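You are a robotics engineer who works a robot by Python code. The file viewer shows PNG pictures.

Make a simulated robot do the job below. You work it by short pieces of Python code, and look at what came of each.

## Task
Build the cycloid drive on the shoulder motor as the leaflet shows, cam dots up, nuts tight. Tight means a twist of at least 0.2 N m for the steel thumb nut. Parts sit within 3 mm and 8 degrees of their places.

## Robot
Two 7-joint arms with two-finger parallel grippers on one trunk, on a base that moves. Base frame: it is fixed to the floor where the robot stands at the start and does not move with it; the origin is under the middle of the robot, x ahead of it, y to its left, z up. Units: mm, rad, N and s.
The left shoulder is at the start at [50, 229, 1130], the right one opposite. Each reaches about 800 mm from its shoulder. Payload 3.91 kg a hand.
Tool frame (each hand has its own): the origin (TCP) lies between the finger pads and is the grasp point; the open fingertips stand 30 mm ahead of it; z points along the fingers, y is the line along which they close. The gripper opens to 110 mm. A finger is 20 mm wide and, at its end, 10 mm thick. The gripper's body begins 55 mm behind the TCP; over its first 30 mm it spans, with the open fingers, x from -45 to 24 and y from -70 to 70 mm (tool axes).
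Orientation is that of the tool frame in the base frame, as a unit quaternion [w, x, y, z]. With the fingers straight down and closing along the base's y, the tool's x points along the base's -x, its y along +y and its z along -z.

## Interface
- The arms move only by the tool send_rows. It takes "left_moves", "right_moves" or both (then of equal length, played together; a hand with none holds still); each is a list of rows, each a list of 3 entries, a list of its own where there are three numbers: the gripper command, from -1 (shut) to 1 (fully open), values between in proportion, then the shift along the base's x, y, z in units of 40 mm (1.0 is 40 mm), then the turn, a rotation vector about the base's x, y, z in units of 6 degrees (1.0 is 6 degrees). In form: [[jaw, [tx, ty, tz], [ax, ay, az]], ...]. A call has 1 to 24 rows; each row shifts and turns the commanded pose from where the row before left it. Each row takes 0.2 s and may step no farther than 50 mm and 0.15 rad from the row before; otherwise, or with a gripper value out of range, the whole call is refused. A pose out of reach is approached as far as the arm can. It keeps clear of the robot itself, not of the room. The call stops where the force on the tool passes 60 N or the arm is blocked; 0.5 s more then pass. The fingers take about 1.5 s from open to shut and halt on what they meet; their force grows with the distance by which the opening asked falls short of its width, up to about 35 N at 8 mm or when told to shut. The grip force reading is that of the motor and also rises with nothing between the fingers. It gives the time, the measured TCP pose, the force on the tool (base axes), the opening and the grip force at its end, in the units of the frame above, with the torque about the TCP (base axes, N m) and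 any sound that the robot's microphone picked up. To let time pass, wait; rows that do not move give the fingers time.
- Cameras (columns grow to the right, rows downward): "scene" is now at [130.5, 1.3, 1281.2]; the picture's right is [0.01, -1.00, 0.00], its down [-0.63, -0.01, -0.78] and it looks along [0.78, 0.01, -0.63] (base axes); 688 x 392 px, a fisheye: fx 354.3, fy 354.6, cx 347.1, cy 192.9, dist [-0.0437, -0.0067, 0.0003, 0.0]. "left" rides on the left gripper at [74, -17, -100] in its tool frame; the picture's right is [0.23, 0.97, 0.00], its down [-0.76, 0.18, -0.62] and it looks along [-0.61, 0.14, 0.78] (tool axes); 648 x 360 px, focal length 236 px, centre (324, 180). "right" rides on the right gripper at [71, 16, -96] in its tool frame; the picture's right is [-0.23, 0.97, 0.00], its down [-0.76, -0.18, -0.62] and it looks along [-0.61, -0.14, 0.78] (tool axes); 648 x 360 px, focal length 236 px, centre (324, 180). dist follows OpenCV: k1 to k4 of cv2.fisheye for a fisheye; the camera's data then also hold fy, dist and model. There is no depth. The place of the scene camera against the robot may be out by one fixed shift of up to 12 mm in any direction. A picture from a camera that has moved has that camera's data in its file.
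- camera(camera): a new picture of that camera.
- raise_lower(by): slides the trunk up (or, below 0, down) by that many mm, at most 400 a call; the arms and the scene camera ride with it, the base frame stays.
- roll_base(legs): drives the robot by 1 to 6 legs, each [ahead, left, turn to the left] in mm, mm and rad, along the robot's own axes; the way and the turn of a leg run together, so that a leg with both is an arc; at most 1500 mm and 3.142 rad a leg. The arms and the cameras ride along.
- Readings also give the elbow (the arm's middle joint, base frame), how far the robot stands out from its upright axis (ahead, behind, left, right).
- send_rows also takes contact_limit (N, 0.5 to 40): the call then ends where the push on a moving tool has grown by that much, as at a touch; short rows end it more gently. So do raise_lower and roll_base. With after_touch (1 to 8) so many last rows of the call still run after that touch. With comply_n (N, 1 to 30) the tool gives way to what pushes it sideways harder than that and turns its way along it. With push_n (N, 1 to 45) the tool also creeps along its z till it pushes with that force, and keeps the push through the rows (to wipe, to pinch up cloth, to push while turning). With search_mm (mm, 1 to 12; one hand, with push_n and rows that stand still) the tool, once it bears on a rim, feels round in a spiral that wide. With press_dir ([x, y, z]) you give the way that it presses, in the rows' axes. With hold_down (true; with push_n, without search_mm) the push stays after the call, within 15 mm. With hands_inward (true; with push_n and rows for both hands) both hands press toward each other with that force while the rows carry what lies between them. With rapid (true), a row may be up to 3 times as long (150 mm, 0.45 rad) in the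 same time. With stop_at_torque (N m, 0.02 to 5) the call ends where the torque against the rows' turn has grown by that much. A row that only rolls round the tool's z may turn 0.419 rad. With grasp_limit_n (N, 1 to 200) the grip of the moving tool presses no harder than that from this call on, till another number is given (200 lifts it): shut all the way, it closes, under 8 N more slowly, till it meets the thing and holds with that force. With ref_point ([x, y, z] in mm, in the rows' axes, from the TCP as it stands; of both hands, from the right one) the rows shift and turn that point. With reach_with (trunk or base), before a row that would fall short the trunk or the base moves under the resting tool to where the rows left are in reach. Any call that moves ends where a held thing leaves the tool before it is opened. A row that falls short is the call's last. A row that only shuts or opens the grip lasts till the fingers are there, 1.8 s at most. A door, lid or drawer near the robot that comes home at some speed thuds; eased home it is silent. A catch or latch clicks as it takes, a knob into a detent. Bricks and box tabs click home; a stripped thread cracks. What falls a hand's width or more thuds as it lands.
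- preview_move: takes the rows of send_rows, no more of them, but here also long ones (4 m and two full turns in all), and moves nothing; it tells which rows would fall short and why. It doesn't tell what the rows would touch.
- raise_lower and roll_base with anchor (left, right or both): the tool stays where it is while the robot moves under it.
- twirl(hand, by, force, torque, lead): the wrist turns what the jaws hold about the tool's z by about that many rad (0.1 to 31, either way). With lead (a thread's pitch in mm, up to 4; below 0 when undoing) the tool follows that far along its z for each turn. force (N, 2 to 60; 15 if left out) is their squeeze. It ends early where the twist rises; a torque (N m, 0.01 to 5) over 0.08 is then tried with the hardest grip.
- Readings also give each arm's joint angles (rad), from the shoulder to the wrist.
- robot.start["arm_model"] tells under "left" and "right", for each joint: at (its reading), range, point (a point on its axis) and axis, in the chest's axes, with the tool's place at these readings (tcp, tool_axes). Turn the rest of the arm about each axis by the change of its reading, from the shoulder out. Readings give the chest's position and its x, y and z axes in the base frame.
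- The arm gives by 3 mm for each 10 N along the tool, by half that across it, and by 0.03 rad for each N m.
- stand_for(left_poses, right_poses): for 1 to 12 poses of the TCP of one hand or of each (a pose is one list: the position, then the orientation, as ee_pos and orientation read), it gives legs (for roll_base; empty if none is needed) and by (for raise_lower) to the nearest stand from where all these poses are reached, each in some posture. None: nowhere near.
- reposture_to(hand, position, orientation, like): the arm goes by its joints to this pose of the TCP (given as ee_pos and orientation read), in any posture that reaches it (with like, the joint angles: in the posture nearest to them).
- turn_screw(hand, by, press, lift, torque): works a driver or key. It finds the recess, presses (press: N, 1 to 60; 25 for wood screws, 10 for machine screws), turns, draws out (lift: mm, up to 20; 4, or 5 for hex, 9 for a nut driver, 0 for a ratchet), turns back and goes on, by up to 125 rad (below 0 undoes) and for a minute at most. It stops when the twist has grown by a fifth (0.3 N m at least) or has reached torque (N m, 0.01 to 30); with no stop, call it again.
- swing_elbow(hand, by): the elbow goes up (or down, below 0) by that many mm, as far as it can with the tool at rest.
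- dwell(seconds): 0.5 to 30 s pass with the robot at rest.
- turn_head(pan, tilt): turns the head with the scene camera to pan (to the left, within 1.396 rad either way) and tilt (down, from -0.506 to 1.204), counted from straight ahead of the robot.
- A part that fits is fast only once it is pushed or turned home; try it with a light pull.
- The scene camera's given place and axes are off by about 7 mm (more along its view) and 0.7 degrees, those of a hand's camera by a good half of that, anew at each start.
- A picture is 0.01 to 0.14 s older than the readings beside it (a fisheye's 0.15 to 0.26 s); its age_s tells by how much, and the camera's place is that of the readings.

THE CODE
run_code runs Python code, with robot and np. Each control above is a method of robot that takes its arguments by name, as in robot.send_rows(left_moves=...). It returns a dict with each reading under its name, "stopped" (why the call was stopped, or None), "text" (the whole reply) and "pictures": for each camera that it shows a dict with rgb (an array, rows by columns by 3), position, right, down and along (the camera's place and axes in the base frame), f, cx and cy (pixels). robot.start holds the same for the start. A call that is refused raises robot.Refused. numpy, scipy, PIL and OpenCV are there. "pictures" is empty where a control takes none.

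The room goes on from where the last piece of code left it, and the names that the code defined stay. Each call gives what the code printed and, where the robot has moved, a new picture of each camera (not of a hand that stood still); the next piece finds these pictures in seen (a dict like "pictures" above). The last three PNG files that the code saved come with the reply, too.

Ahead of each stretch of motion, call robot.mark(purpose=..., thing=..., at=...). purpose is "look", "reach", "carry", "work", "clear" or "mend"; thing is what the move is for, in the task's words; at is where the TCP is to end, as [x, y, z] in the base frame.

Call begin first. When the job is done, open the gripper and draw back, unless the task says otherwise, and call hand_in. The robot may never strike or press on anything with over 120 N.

Request:
begin()

```text
The code runs in /workdir/runs/start0.
time_s: 0.0
left_ee_pos: [388.4, 149.6, 1161.6]
left_orientation: [0.0, 0.0, 1.0, 0.0]
left_wrist_force: [-0.5, 0.0, 0.3]
left_torque: [0.03, -0.01, -0.01]
left_finger_gap: 109.9
left_grip_force: 0.0
left_joint angles: [1.923, 0.658, -1.283, 1.792, -1.155, 1.979, -1.876]
left_elbow: [289.6, 403.7, 1226.0]
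right_ee_pos: [373.4, -184.0, 1116.8]
right_orientation: [0.0, 0.0, 1.0, 0.0]
right_wrist_force: [0.5, 0.6, 0.4]
right_torque: [0.02, -0.02, 0.0]
right_finger_gap: 109.9
right_grip_force: 0.2
right_joint angles: [1.719, 0.791, -1.143, 1.97, -1.241, 2.011, -1.864]
right_elbow: [280.2, -435.9, 1168.5]
trunk travel left (down, up): [-350.0, 153.0]
robot x, y, heading: [-4.1, 2.9, 0.004]
stands out: [434.0, 295.0, 470.0, 505.0]
chest position: [-0.9, -0.5, 1130.3]
chest axes: [[1.0, 0.0, 0.0], [0.0, 1.0, 0.0], [0.0, 0.0, 1.0]]
head pan, tilt: [0.012, 0.682]
at 0 s; pictures: scene, right, left
```

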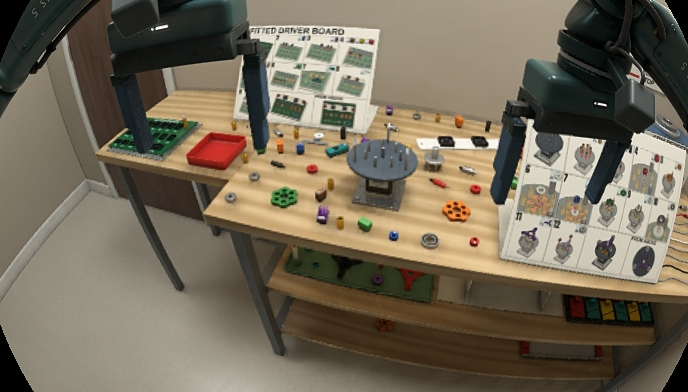

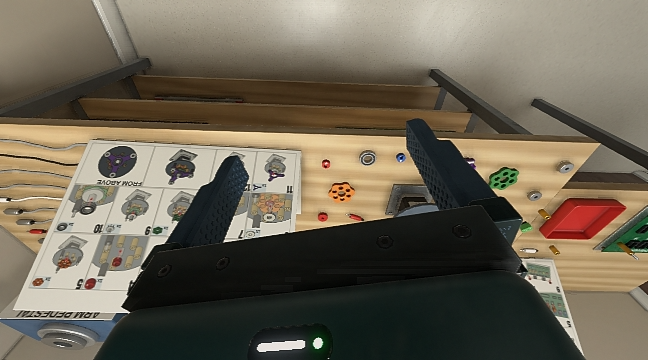

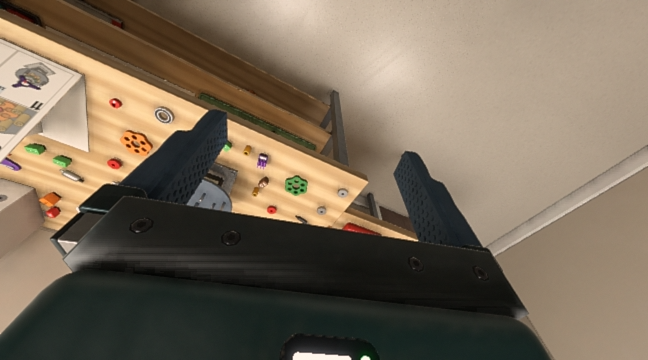

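```python
from PIL import Image
import cv2, json
print(robot.start.keys())
for k,v in robot.start['pictures'].items():
    print(k,{a:(b if a!='rgb' else b.shape) for a,b in v.items()})
print(robot.start['arm_model'])
def save(p,name,box=None,s=3):
    im=Image.fromarray(p['rgb'] if isinstance(p,dict) else p)
    if box: im=im.crop(box)
    im=im.resize((int(im.width*s),int(im.height*s)),Image.LANCZOS); im.save(name)
P=robot.start['pictures']
save(P['scene'],'a.png',(190,80,530,280),4.5)
save(P['scene'],'b.png',(490,110,688,300),6)
save(np.ascontiguousarray(P['right']['rgb'][::-1,::-1]),'c.png',(330,30,648,240),5)
```

```text
dict_keys(['stopped', 'text', 'time_s', 'left_ee_pos', 'left_orientation', 'left_wrist_force', 'left_torque', 'left_finger_gap', 'left_grip_force', 'left_joint angles', 'left_elbow', 'right_ee_pos', 'right_orientation', 'right_wrist_force', 'right_torque', 'right_finger_gap', 'right_grip_force', 'right_joint angles', 'right_elbow', 'trunk travel left (down, up)', 'robot x, y, heading', 'stands out', 'chest position', 'chest axes', 'head pan, tilt', 'pictures', 'arm_model'])
scene {'position': array([ 130.5,    1.3, 1281.2]), 'right': array([ 0.0128, -0.9999,  0.    ]), 'down': array([-0.6309, -0.008 , -0.7758]), 'along': array([ 0.7758,  0.0099, -0.6309]), 'f': 354.3, 'cx': 347.1, 'cy': 192.9, 'fy': 354.6, 'dist': array([-0.0437, -0.0067,  0.0003,  0.    ]), 'model': 'fisheye', 'age_s': 0.236, 'rgb': (392, 688, 3)}
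right {'position': array([ 302.7, -165.9, 1212.1]), 'right': array([0.2261, 0.9741, 0.0015]), 'down': array([ 0.761 , -0.1776,  0.624 ]), 'along': array([ 0.6081, -0.1399, -0.7815]), 'f': 235.9, 'cx': 324.0, 'cy': 180.0, 'age_s': 0.039, 'rgb': (360, 648, 3)}
left {'position': array([ 315. ,  132.8, 1261.2]), 'right': array([-2.283e-01,  9.736e-01, -1.000e-04]), 'down': array([0.7618, 0.1787, 0.6226]), 'along': array([ 0.6062,  0.142 , -0.7825]), 'f': 235.9, 'cx': 324.0, 'cy': 180.0, 'age_s': 0.045, 'rgb': (360, 648, 3)}
{'left': {'at': [1.9237, 0.65834, -1.28247, 1.79263, -1.15558, 1.9792, -1.87675], 'range': [[-1.15192, 2.96706], [-0.40143, 2.56563], [-2.56563, 2.56563], [0.03491, 2.51327], [-2.86234, 2.86234], [-2.00713, 2.00713], [-3.00197, 3.00197]], 'point': [[50.0, 164.6, 0.0], [50.0, 229.0, 0.0], [119.0, 285.9, 25.4], [289.1, 403.5, 94.2], [332.3, 328.1, 139.8], [388.9, 149.8, 220.9], [388.9, 149.7, 165.9]], 'axis': [[0.0, -1.0, 0.0], [-0.3457, 0.0, 0.9384], [-0.7423, -0.6118, -0.2734], [0.4946, -0.2249, -0.8395], [-0.2777, 0.8744, -0.3978], [0.9531, 0.3026, 0.0], [-0.0002, 0.0007, 1.0]], 'slides': [False, False, False, False, False, False, False], 'tcp': [388.9, 149.6, 30.9], 'tool_axes': [[-1.0, -0.0014, -0.0002], [-0.0014, 1.0, -0.0007], [0.0002, -0.0007, -1.0]]}, 'right': {'at': [1.71897, 0.79098, -1.14319, 1.97083, -1.24163, 2.00992, -1.86471], 'range': [[-1.15192, 2.96706], [-0.40143, 2.56563], [-2.56563, 2.56563], [0.03491, 2.51327], [-2.86234, 2.86234], [-2.00713, 2.00713], [-3.00197, 3.00197]], 'point': [[50.0, -164.6, 0.0], [50.0, -229.0, 0.0], [114.7, -295.1, 9.7], [277.2, -436.6, 42.3], [319.6, -361.6, 89.0], [373.1, -184.9, 175.8], [373.1, -184.9, 120.8]], 'axis': [[0.0, -1.0, 0.0], [0.1477, 0.0, -0.989], [0.6954, -0.7111, 0.1038], [-0.426, -0.2916, 0.8564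], [0.2622, 0.8662, 0.4253], [-0.9571, 0.2897, 0.0], [0.0, 0.0001, -1.0]], 'slides': [False, False, False, False, False, False, False], 'tcp': [373.1, -184.9, -14.2], 'tool_axes': [[-1.0, 0.0, 0.0], [0.0, 1.0, 0.0001], [0.0, 0.0001, -1.0]]}}
at 0 s; pictures: a.png, b.png, c.png
```

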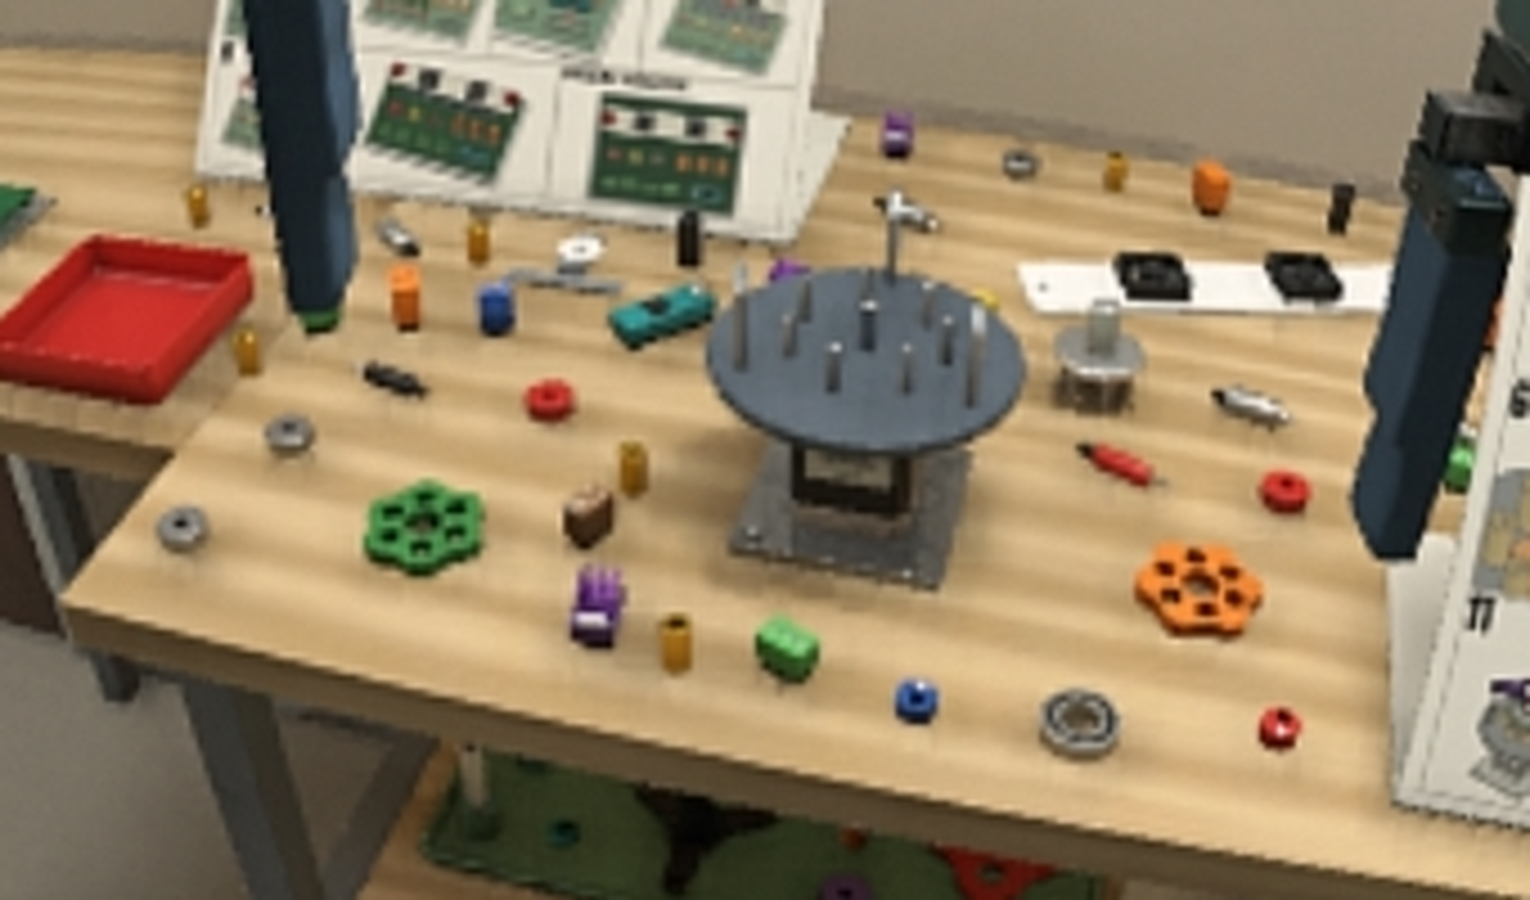

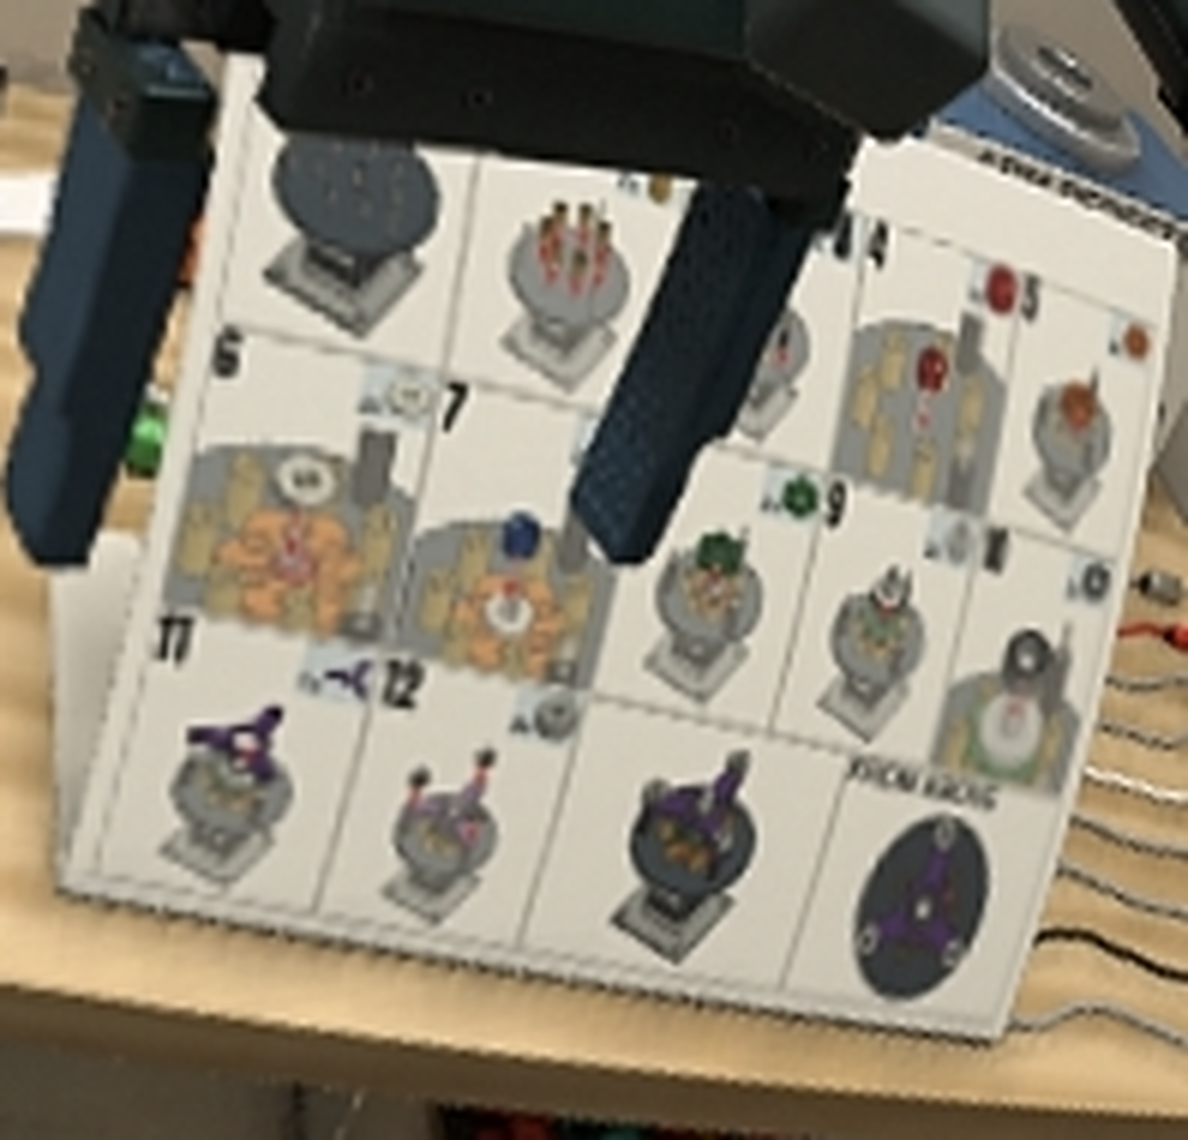

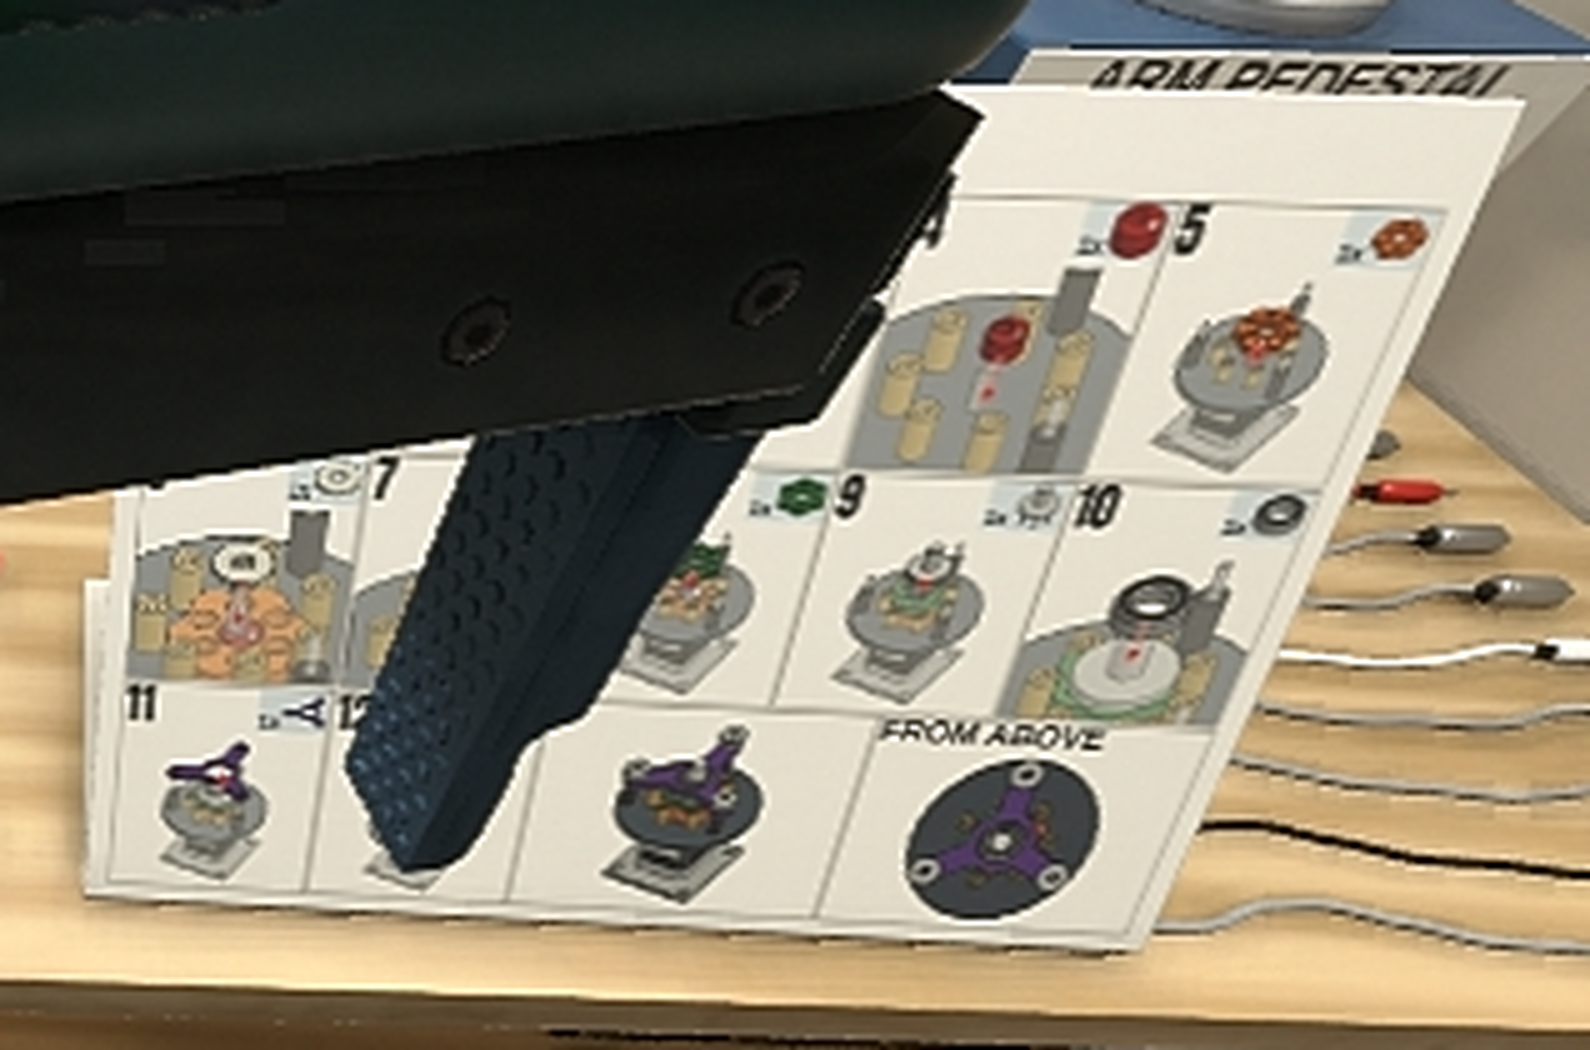

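```python
from scipy.spatial.transform import Rotation as Rot
np.set_printoptions(precision=2,suppress=True,linewidth=160)
def ray(p,u,v):
    if p.get('model')=='fisheye':
        K=np.array([[p['f'],0,p['cx']],[0,p['fy'],p['cy']],[0,0,1]])
        x,y=cv2.fisheye.undistortPoints(np.array([[[u,v]]],float),K,np.array(p['dist'],float))[0,0]
    else: x,y=(u-p['cx'])/p['f'],(v-p['cy'])/p['f']
    d=x*np.array(p['right'])+y*np.array(p['down'])+np.array(p['along'])
    return np.array(p['position'],float),d/np.linalg.norm(d)
def proj(p,X):
    X=np.atleast_2d(np.array(X,float))-p['position']
    c=np.stack([X@p['right'],X@p['down'],X@p['along']],1)
    if p.get('model')=='fisheye':
        r=np.hypot(c[:,0],c[:,1])+1e-12; th=np.arctan2(r,c[:,2]); k=p['dist']
        td=th*(1+k[0]*th**2+k[1]*th**4+k[2]*th**6+k[3]*th**8)
        return np.stack([p['f']*td*c[:,0]/r+p['cx'],p['fy']*td*c[:,1]/r+p['cy']],1)
    return np.stack([p['f']*c[:,0]/c[:,2]+p['cx'],p['f']*c[:,1]/c[:,2]+p['cy']],1)
def onz(p,u,v,z):
    o,d=ray(p,u,v); return o+d*(z-o[2])/d[2]
def tri(*obs):
    A=np.zeros((3,3));b=np.zeros(3);R=[ray(*o) for o in obs]
    for o,d in R:
        M=np.eye(3)-np.outer(d,d);A+=M;b+=M@o
    X=np.linalg.solve(A,b)
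    return X,[round(float(np.linalg.norm(np.cross(X-o,d))),1) for o,d in R]
S,R_,L_=P['scene'],P['right'],P['left']
for n,s,r,l in [('orange',(456.5,210.5),(342,191),(136,144)),('green',(284,197),(504,178),(296,185)),('bearing',(430,240),(367,157),(164,115)),('red cam',(474,241.5),(326,163),(116,103)),('red2',(475.5,189),(322.5,216),(114.5,163)),('nut',(230.5,197),(564,167),(343,192))]:
    print(n,tri((S,*s),(R_,*r),(L_,*l)),tri((R_,*r),(L_,*l)))
print('leaflet BL',tri((S,499.5,258),(R_,300.5,151)))
print('leaflet BR',tri((S,656.5,283),(R_,89.5,140)))
print('leaflet TR',tri((S,686,151),(R_,13,310)))
```

```text
orange (array([ 657.8 , -210.08,  809.39]), [7.6, 4.7, 4.0]) (array([ 657.85, -205.67,  810.52]), [1.8, 1.8])
green (array([704.98, 147.94, 801.57]), [4.1, 2.0, 3.3]) (array([706.37, 150.72, 800.13]), [1.6, 1.6])
bearing (array([ 579.23, -142.47,  804.76]), [6.1, 3.4, 3.2]) (array([ 579.79, -139.21,  804.74]), [0.9, 0.9])
red cam (array([ 572.94, -228.5 ,  806.12]), [7.4, 4.8, 3.0]) (array([ 572.86, -223.77,  808.28]), [0.9, 0.9])
red2 (array([ 724.91, -271.23,  811.43]), [7.5, 4.1, 3.5]) (array([ 724.89, -267.06,  811.37]), [0.1, 0.1])
nut (array([706.49, 271.82, 796.78]), [3.9, 1.6, 4.6]) (array([709.09, 276.05, 792.87]), [2.5, 2.5])
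leaflet BL (array([ 522.71, -267.92,  818.03]), [6.4, 6.4])
leaflet BR (array([ 423.45, -702.7 ,  780.44]), [9.5, 9.5])
leaflet TR (array([ 665.64, -923.26,  998.72]), [5.2, 5.2])
at 0 s; pictures: none, as the robot has not moved
```

```python
def sc(x,y): return 190+x/4.5-0.5,80+y/4.5-0.5
items={'sleeve a':(632,490),'sleeve b':(676,665),'sleeve c':(247,370),'sleeve d':(197,222),'sleeve e':(478,260),'sleeve f':(1115,188),'yellow?':(985,312),'white washer':(580,255),'carrier':(1097,400),'nut1':(183,535),'nut2':(290,442),'nut3':(1020,170),'blue cam':(917,710),'red cam':(1280,735),'bearing':(1080,730),'red ring1':(550,407),'red ring2':(1287,497),'orange':(1198,595),'green':(425,535),'baseFL':(730,550),'baseFR':(942,588),'baseBR':(972,455),'corner':(62,600),'edge':(1400,885),'far edge1':(850,118),'far edge2':(1400,205),'black':(688,262),'black2':(1340,230)}
for k,(x,y) in items.items(): print(k,onz(S,*sc(x,y),795))
for z in (880,900,920): print(z,onz(S,*sc(867,360),z),onz(S,*sc(707,355),z),onz(S,*sc(1027,367),z))
print(robot.stand_for(right_poses=[[800,-60,900,0,0,1,0]]))
save(np.ascontiguousarray(L_['rgb'][::-1,::-1]),'a.png',(250,100,648,330),4)
save(np.ascontiguousarray(R_['rgb'][::-1,::-1]),'b.png',(0,60,360,230),4.4)
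```

```text
sleeve a [743.68  47.07 795.  ]
sleeve b [622.03  21.96 795.  ]
sleeve c [850.35 271.22 795.  ]
sleeve d [1028.08  353.92  795.  ]
sleeve e [969.13 153.5  795.  ]
sleeve f [1078.73 -262.39  795.  ]
yellow? [ 913.3  -149.35  795.  ]
white washer [974.37  91.01 795.  ]
carrier [ 825.85 -200.29  795.  ]
nut1 [705.69 268.91 795.  ]
nut2 [782.35 229.79 795.  ]
nut3 [1100.06 -199.16  795.  ]
blue cam [595.59 -80.76 795.  ]
red cam [ 577.46 -240.17  795.  ]
bearing [ 583.06 -149.94  795.  ]
red ring1 [813.7   94.12 795.  ]
red ring2 [ 743.01 -288.22  795.  ]
orange [ 668.26 -221.61  795.  ]
green [707.84 145.1  795.  ]
baseFL [699.   -1.2 795. ]
baseFR [673.15 -98.85 795.  ]
baseBR [ 774.8  -124.67  795.  ]
corner [656.02 319.48 795.  ]
edge [ 491.79 -273.7   795.  ]
far edge1 [1176.68  -86.69  795.  ]
far edge2 [1079.53 -479.38  795.  ]
black [965.94  24.77 795.  ]
black2 [1035.35 -415.66  795.  ]
880 [732.99 -62.78 880.  ] [735.71  10.02 880.  ] [ 729.57 -136.52  880.  ]
900 [702.96 -59.58 900.  ] [705.54   9.59 900.  ] [ 699.7  -129.65  900.  ]
920 [672.92 -56.39 920.  ] [675.37   9.15 920.  ] [ 669.84 -122.78  920.  ]
{'stopped': None, 'text': 'legs: [[300.0, 0.0, 0.0]]\nby: 0.0', 'legs': [[300.0, 0.0, 0.0]], 'by': 0.0, 'pictures': {}}
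at 0 s; pictures: scene, a.png, b.png
```

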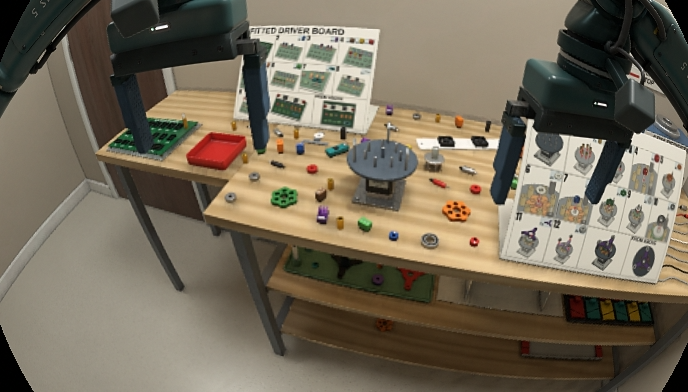

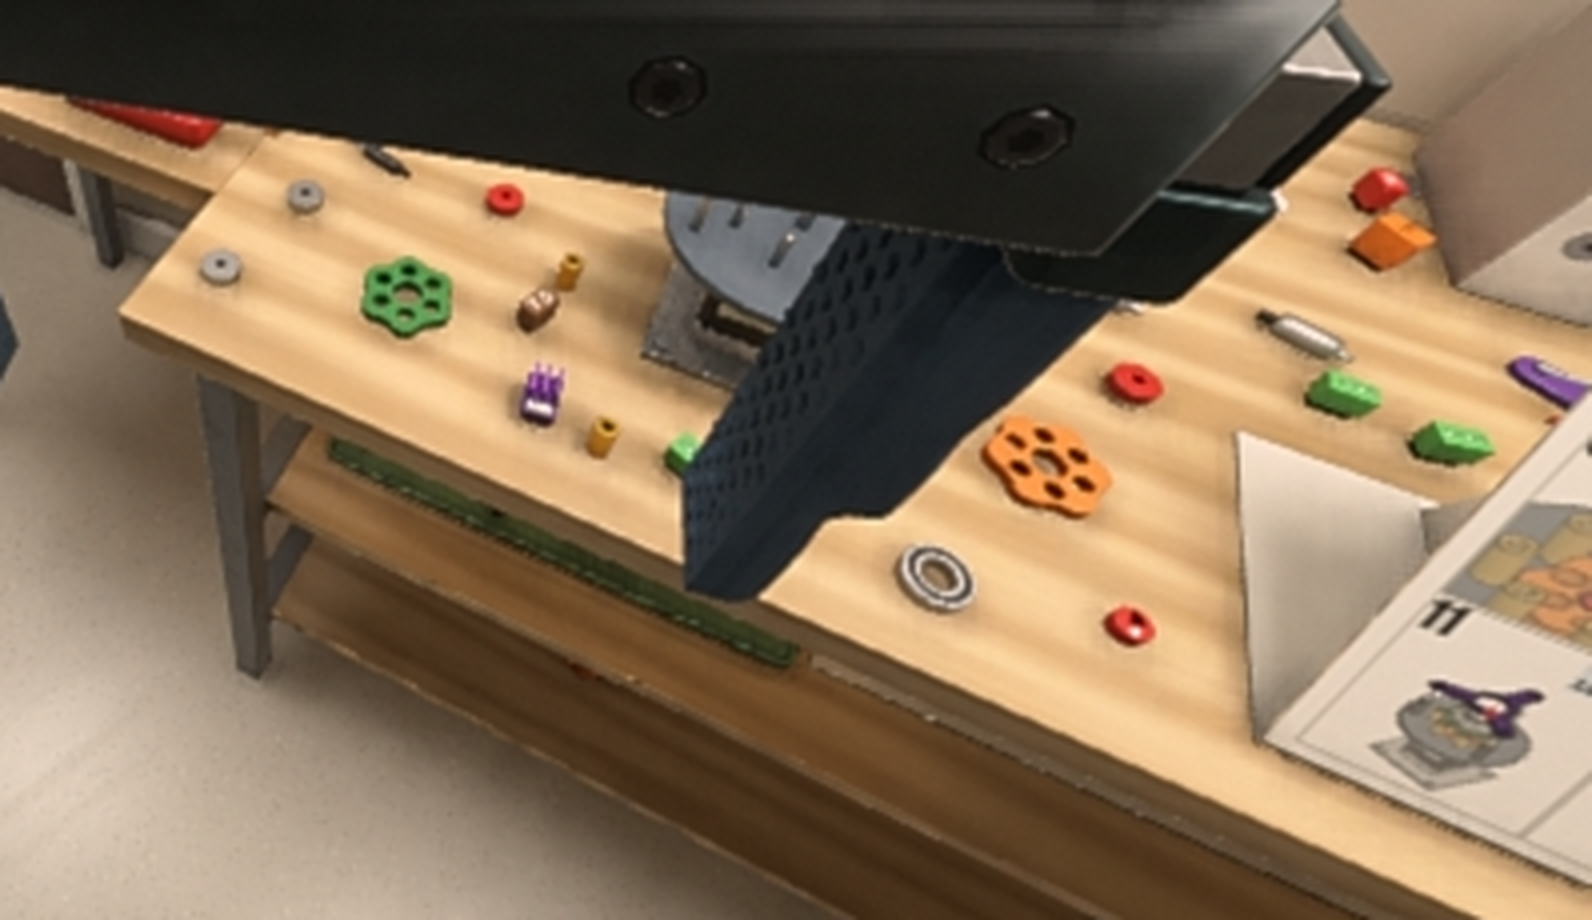

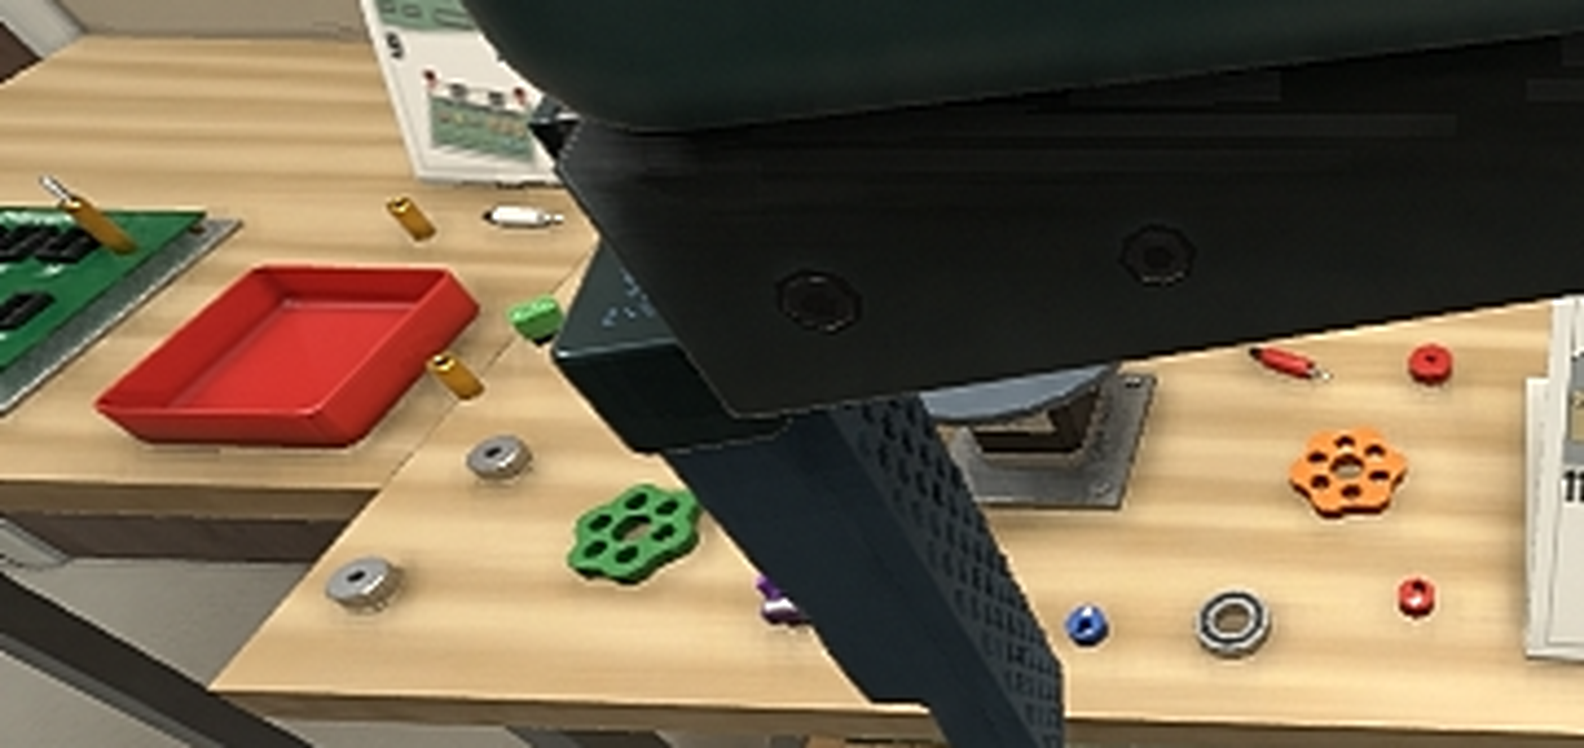

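```python
def Q(R):
    q=Rot.from_matrix(R).as_quat(); return [q[3],q[0],q[1],q[2]]
def RM(q): return Rot.from_quat([q[1],q[2],q[3],q[0]]).as_matrix()
R0=RM([0,0,1,0])
def Rz(d): return Rot.from_euler('z',d,degrees=True).as_matrix()
def Ry(d): return Rot.from_euler('y',d,degrees=True).as_matrix()
def Rx(d): return Rot.from_euler('x',d,degrees=True).as_matrix()
for pt in [(1078,-262,815),(1028,354,815),(969,153,815),(730,-62,930)]:
  for tilt in (0,30,60):
    q=Q(Rz(-15)@Ry(-tilt)@R0)
    print(pt,tilt,'R',robot.stand_for(right_poses=[list(pt)+q])['text'].replace('\n',' '),'L',robot.stand_for(left_poses=[list(pt)+q])['text'].replace('\n',' '))
print(onz(R_,300.5,151,797),onz(R_,89.5,140,797))
save(S,'a.png',(230,220,688,392),3.4)
save(np.ascontiguousarray(R_['rgb'][::-1,::-1]),'b.png',(0,170,648,360),2.4)
save(np.ascontiguousarray(L_['rgb'][::-1,::-1]),'c.png',(250,170,648,360),3.5)
```

```text
(1078, -262, 815) 0 R legs: [[300.0, -75.0, 0.0], [0.0, 0.0, 1.047]] by: -100.0 L legs: [[300.0, -75.0, 0.0], [0.0, 0.0, -1.571]] by: -100.0
(1078, -262, 815) 30 R legs: [[300.0, -75.0, 0.0], [0.0, 0.0, 1.047]] by: -100.0 L legs: [[300.0, -75.0, 0.0], [0.0, 0.0, -1.571]] by: -100.0
(1078, -262, 815) 60 R legs: [[300.0, 0.0, 0.0], [0.0, 0.0, 0.524]] by: -100.0 L legs: [[300.0, -75.0, 0.0], [0.0, 0.0, -1.047]] by: -100.0
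(1028, 354, 815) 0 R legs: [[450.0, 525.0, 0.0], [0.0, 0.0, 0.262]] by: 0.0 L legs: [[375.0, 225.0, 0.0], [0.0, 0.0, -0.524]] by: -100.0
(1028, 354, 815) 30 R legs: [[450.0, 525.0, 0.0]] by: 0.0 L legs: [[375.0, 225.0, 0.0], [0.0, 0.0, -0.262]] by: 0.0
(1028, 354, 815) 60 R legs: [[375.0, 450.0, 0.0]] by: -100.0 L legs: [[300.0, 75.0, 0.0], [0.0, 0.0, -0.262]] by: -100.0
(969, 153, 815) 0 R legs: [[375.0, 225.0, 0.0], [0.0, 0.0, 0.524]] by: 0.0 L legs: [[300.0, 0.0, 0.0], [0.0, 0.0, -1.047]] by: 0.0
(969, 153, 815) 30 R legs: [[375.0, 300.0, 0.0]] by: 0.0 L legs: [[300.0, 0.0, 0.0], [0.0, 0.0, -0.262]] by: 0.0
(969, 153, 815) 60 R legs: [[375.0, 225.0, 0.0]] by: 0.0 L legs: [[300.0, 0.0, 0.0]] by: -100.0
(730, -62, 930) 0 R legs: [[225.0, 0.0, 0.0]] by: 0.0 L legs: [[225.0, -150.0, 0.0]] by: 0.0
(730, -62, 930) 30 R legs: [[150.0, 0.0, 0.0]] by: 0.0 L legs: [[150.0, -75.0, 0.0]] by: 0.0
(730, -62, 930) 60 R legs: [[75.0, 75.0, 0.0]] by: 0.0 L legs: [[75.0, -75.0, 0.0]] by: 0.0
[ 540.64 -269.92  797.  ] [ 421.47 -669.41  797.  ]
at 0 s; pictures: scene, a.png, b.png, c.png
```

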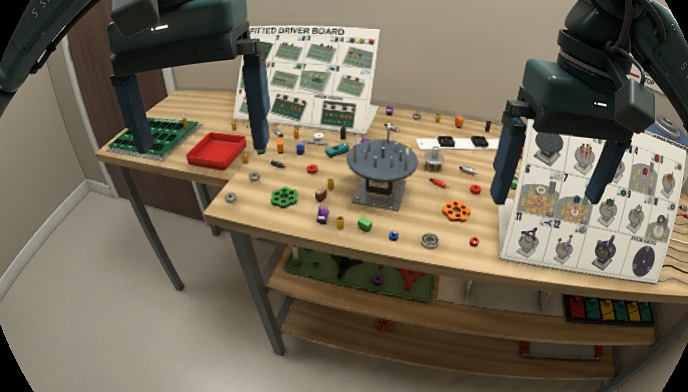

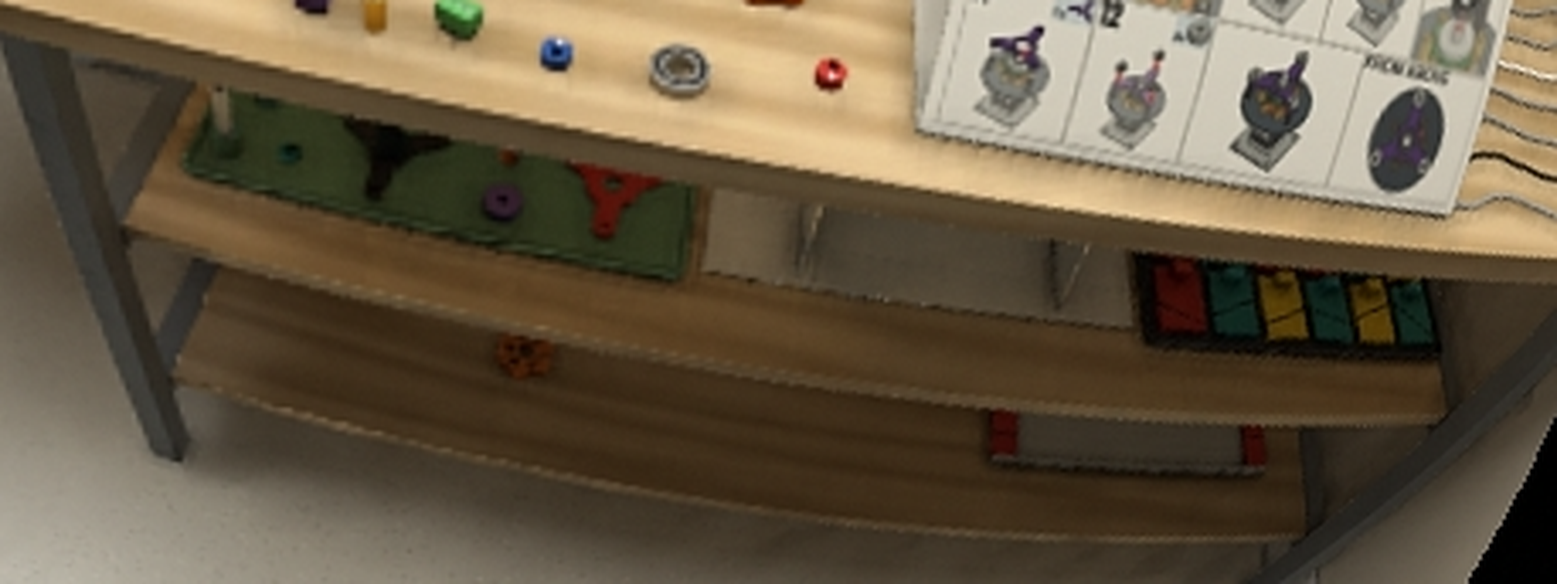

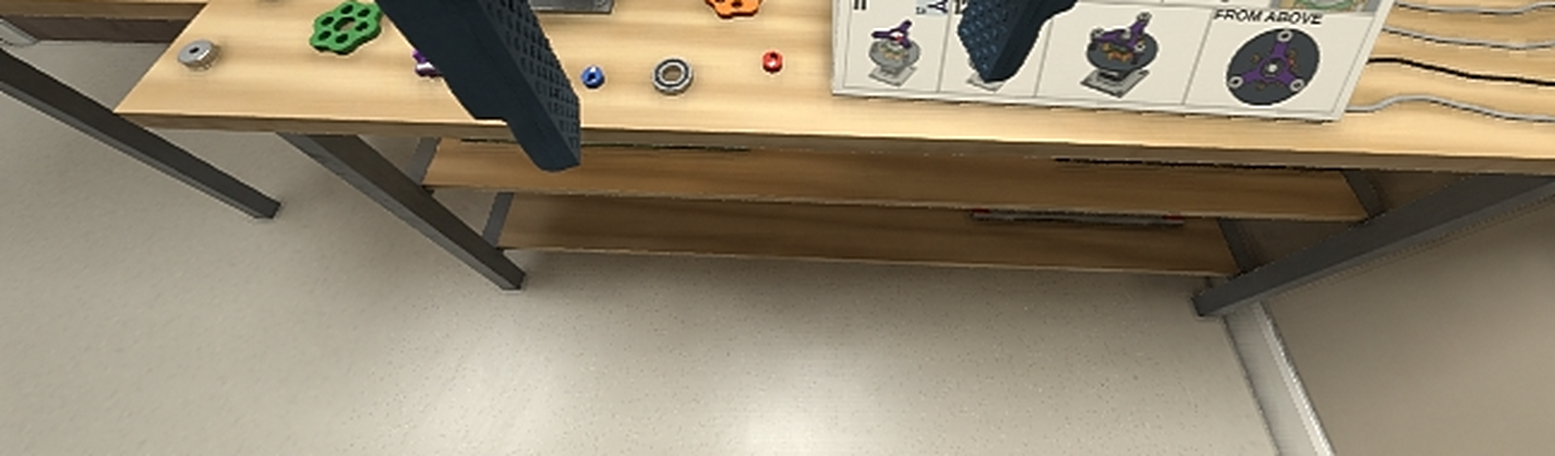

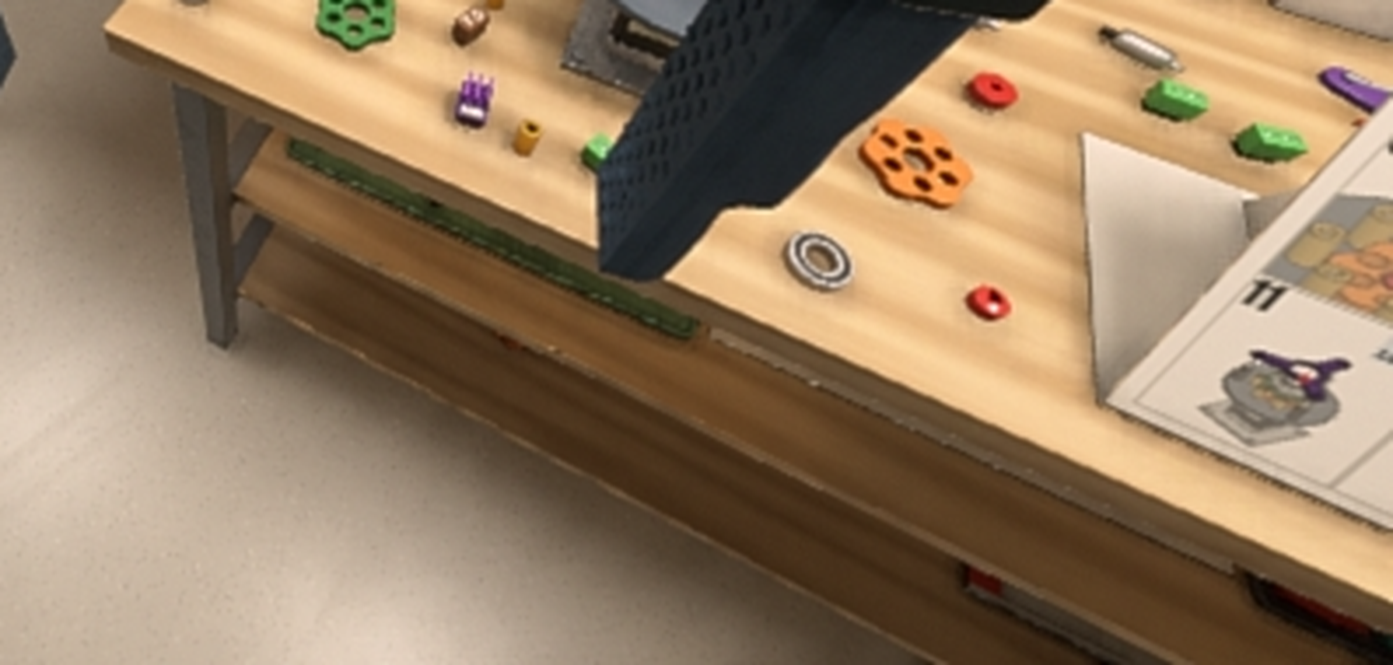

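```python
print('legs',onz(R_,433,69,0),onz(R_,146,59,0),onz(S,280.5,355,0))
print('edge',onz(R_,648-118/2.4,360-170-110/2.4,795),onz(R_,648-1550/2.4,360-170-140/2.4,795),onz(L_,648-250-120/4,360-100-315/4,795))
BL=onz(R_,300.5,151,797);BR=onz(R_,89.5,140,797)
e=(BR-BL)/np.linalg.norm(BR-BL); n=np.array([-e[1],e[0],0]); print(e,n,np.degrees(np.arctan2(n[1],n[0])))
o,d=ray(R_,13,310); t=((BR-o)@e)/(d@e); TR=o+t*d; print('TR',TR,(TR-BR)@n,TR[2]-797,np.linalg.norm(TR-BR))
AM=robot.start['arm_model']
def fk(hand,q,chest=None,cax=None):
    m=AM[hand]; R=np.eye(3); t=np.zeros(3); pts=[]; axs=[]
    for i in range(7):
        p=R@np.array(m['point'][i])+t; a=R@np.array(m['axis'][i]); a/=np.linalg.norm(a); pts.append(p); axs.append(a)
        Ri=Rot.from_rotvec(a*(q[i]-m['at'][i])).as_matrix()
        R=Ri@R; t=Ri@(t-p)+p
    tcp=R@np.array(m['tcp'])+t; Rt=R@np.array(m['tool_axes']).T
    pts=np.array(pts); axs=np.array(axs)
    if chest is not None:
        C=np.array(cax).T; pts=pts@C.T+chest; axs=axs@C.T; tcp=C@tcp+chest; Rt=C@Rt
    return tcp,Rt,pts,axs
t,Rt,pts,_=fk('right',robot.start['right_joint angles']); print(pts,np.linalg.norm(np.diff(pts,axis=0),axis=1))
print(robot.preview_move(right_moves=[[0,[0,-5,0],[0,-3,0]]]))
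```

```text
legs [702.62 278.32   0.  ] [  354.53 -1027.48     0.  ] [699.71 268.82   0.  ]
edge [663.23 321.5  795.  ] [ 368.47 -821.46  795.  ] [654.62 326.97 795.  ]
[-0.29 -0.96  0.  ] [ 0.96 -0.29  0.  ] -16.61048706523819
TR [ 564.44 -712.06 1054.35] 149.19969731893872 257.34843824235463 297.47061761767657
[[  50.   -164.6     0.  ]
 [  50.   -229.      0.  ]
 [ 114.7  -295.1     9.7 ]
 [ 277.19 -436.61   42.31]
 [ 319.65 -361.66   89.04]
 [ 373.28 -185.04  175.93]
 [ 373.23 -185.06  120.93]] [ 64.4   93.   217.92  98.   204.01  55.  ]
{'stopped': None, 'text': 'every row is in reach', 'every row is in reach': '', 'pictures': {}}
at 0 s; pictures: scene
```

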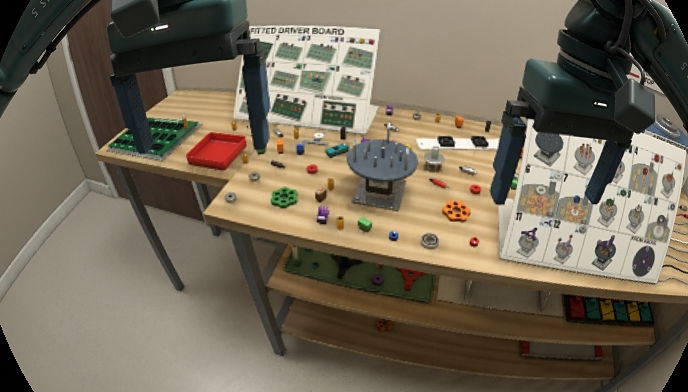

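```python
from scipy.spatial.transform import Slerp
ST=dict(robot.start); LOG=[]
def upd(r):
    for k,v in r.items():
        if k not in('pictures',): ST[k]=v
    return r
def pose(h): return np.array(ST[h+'_ee_pos'],float),RM(ST[h+'_orientation'])
def jaw(mm): return float(np.clip(mm/55-1,-1,1))
GR={'left':1.0,'right':1.0}
# nominal camera mounts in tool frame, from the start pictures
MOUNT={}
for h in('left','right'):
    p,R=pose(h); c=P[h]
    MOUNT[h]=(R.T@(c['position']-p), R.T@np.stack([c['right'],c['down'],c['along']],1))
def snap(h,tag=None):
    r=robot.camera(camera=h); c=dict(r['pictures'][h]); c['hand']=h; c['tag']=tag
    if h!='scene': c['tcp'],c['R']=pose(h); c['gap']=ST[h+'_finger_gap']
    c['base']=list(ST['robot x, y, heading']); c['id']=len(LOG); LOG.append(c); return c
def mkrows(h,wps,step=36.,rstep=0.12,n=None,start=None,ease=True):
    # wps: list of (pos,R or None,jaw or None); corners are rounded
    p0,Rs=start if start is not None else pose(h)
    Ps=[p0];Rr=[Rs];G=[GR[h]]
    for w in wps:
        Ps.append(np.array(w[0],float)); Rr.append(w[1] if len(w)>1 and w[1] is not None else Rr[-1]); G.append(w[2] if len(w)>2 and w[2] is not None else G[-1])
    cost=[max(np.linalg.norm(Ps[i+1]-Ps[i])/step,Rot.from_matrix(Rr[i+1]@Rr[i].T).magnitude()/rstep,1e-3) for i in range(len(wps))]
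    T=np.r_[0,np.cumsum(cost)]
    N=n or max(1,int(np.ceil(T[-1]+(1.0 if ease and T[-1]>1 else 0))))
    w=np.ones(N)
    if ease and N>=3: w[0]=0.6;w[-1]=0.45
    ts=np.r_[0,np.cumsum(w)/w.sum()*T[-1]]; ts[-1]=T[-1]; ts=np.minimum(ts,T[-1])
    sl=Slerp(T,Rot.from_matrix(np.array(Rr))); Rt=sl(ts); Pt=np.stack([np.interp(ts,T,np.array(Ps)[:,k]) for k in range(3)],1)
    rows=[]
    for i in range(N):
        seg=min(max(np.searchsorted(T,ts[i+1]-1e-9),1),len(T)-1)
        rv=(Rt[i+1]*Rt[i].inv()).as_rotvec()
        rows.append([float(G[seg]),[float(x) for x in (Pt[i+1]-Pt[i])/40],[float(x) for x in np.degrees(rv)/6]])
    return rows
def brief(r,h):
    p,R=pose(h); e=Rot.from_matrix(R@R0.T).as_euler('ZYX',degrees=True)
    print(f"{h} t={r.get('time_s')} pos={p} ypr={e} gap={ST[h+'_finger_gap']} grip={ST[h+'_grip_force']} F={ST[h+'_wrist_force']} T={ST[h+'_torque']} elbow={ST[h+'_elbow']} stop={r.get('stopped')}",[ (k,v) for k,v in r.items() if 'sound' in k or 'short' in k])
def send(h,rows,quiet=False,**kw):
    for i in range(0,len(rows),24):
        r=upd(robot.send_rows(**{h+'_moves':rows[i:i+24]},**kw)); GR[h]=rows[i:i+24][-1][0]
        if r['stopped']: break
    if not quiet: brief(r,h)
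    return r
def go(h,wps,step=36.,rstep=0.12,**kw): return send(h,mkrows(h,wps,step,rstep),**kw)
def prev(h,rows): return robot.preview_move(**{h+'_moves':rows})['text']
def flip(c): return np.ascontiguousarray(c['rgb'][::-1,::-1])
up=np.array([0,0,1.]); s=n*0.5+up*0.866; nl=-n*0.866+up*0.5
Rc=np.stack([-e,s,-nl],1); pc=BL+228*s-10*e+212*nl
Rt=Rc@MOUNT['right'][1].T; pt=pc-Rt@MOUNT['right'][0]
U,_,Vt=np.linalg.svd(Rt); Rt=U@Vt
print(pt,Rot.from_matrix(Rt@R0.T).as_euler('ZYX',degrees=True))
rows=mkrows('right',[(pt,Rt,jaw(34))]); print(len(rows),prev('right',rows))
robot.mark(purpose='look',thing='leaflet',at=[float(x) for x in pt])
r=send('right',rows); print(r['text'])
c=snap('right','leaflet'); save(flip(c),'a.png',(290,90,648,360),4.4)
```

```text
[ 574.71 -271.52 1038.33] [ -2.62 -20.79  -5.15]
8 every row is in reach
right t=2.1 pos=[ 574.2 -271.5 1036.8] ypr=[ -2.55 -20.52  -5.25] gap=34.4 grip=0.0 F=[0.4, 0.0, -0.5] T=[0.01, 0.02, 0.01] elbow=[278.3, -437.8, 1162.7] stop=None []
time_s: 2.1
left_ee_pos: [388.5, 149.7, 1161.6]
left_orientation: [0.0, 0.0, 1.0, 0.0]
left_wrist_force: [-0.1, 0.7, -0.2]
left_torque: [0.01, -0.01, -0.04]
left_finger_gap: 109.9
left_grip_force: 0.1
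left_joint angles: [1.922, 0.66, -1.283, 1.796, -1.157, 1.977, -1.876]
left_elbow: [289.7, 405.1, 1225.5]
right_ee_pos: [574.2, -271.5, 1036.8]
right_orientation: [0.177, 0.03, 0.983, -0.049]
right_wrist_force: [0.4, 0.0, -0.5]
right_torque: [0.01, 0.02, 0.01]
right_finger_gap: 34.4
right_grip_force: 0.0
right_joint angles: [1.696, 0.801, -1.489, 1.536, -1.805, 1.553, -2.361]
right_elbow: [278.3, -437.8, 1162.7]
right joints allow a turn about the tool's z of: [5.411, -0.524]
trunk travel left (down, up): [-350.0, 153.0]
robot x, y, heading: [-4.1, 2.9, 0.004]
stands out: [597.0, 295.0, 471.0, 502.0]
chest position: [-0.5, 0.8, 1131.7]
chest axes: [[1.0, 0.0, -0.0001], [0.0, 1.0, -0.0001], [0.0001, 0.0001, 1.0]]
head pan, tilt: [0.012, 0.682]
at 2 s; pictures: scene, right, a.png
```

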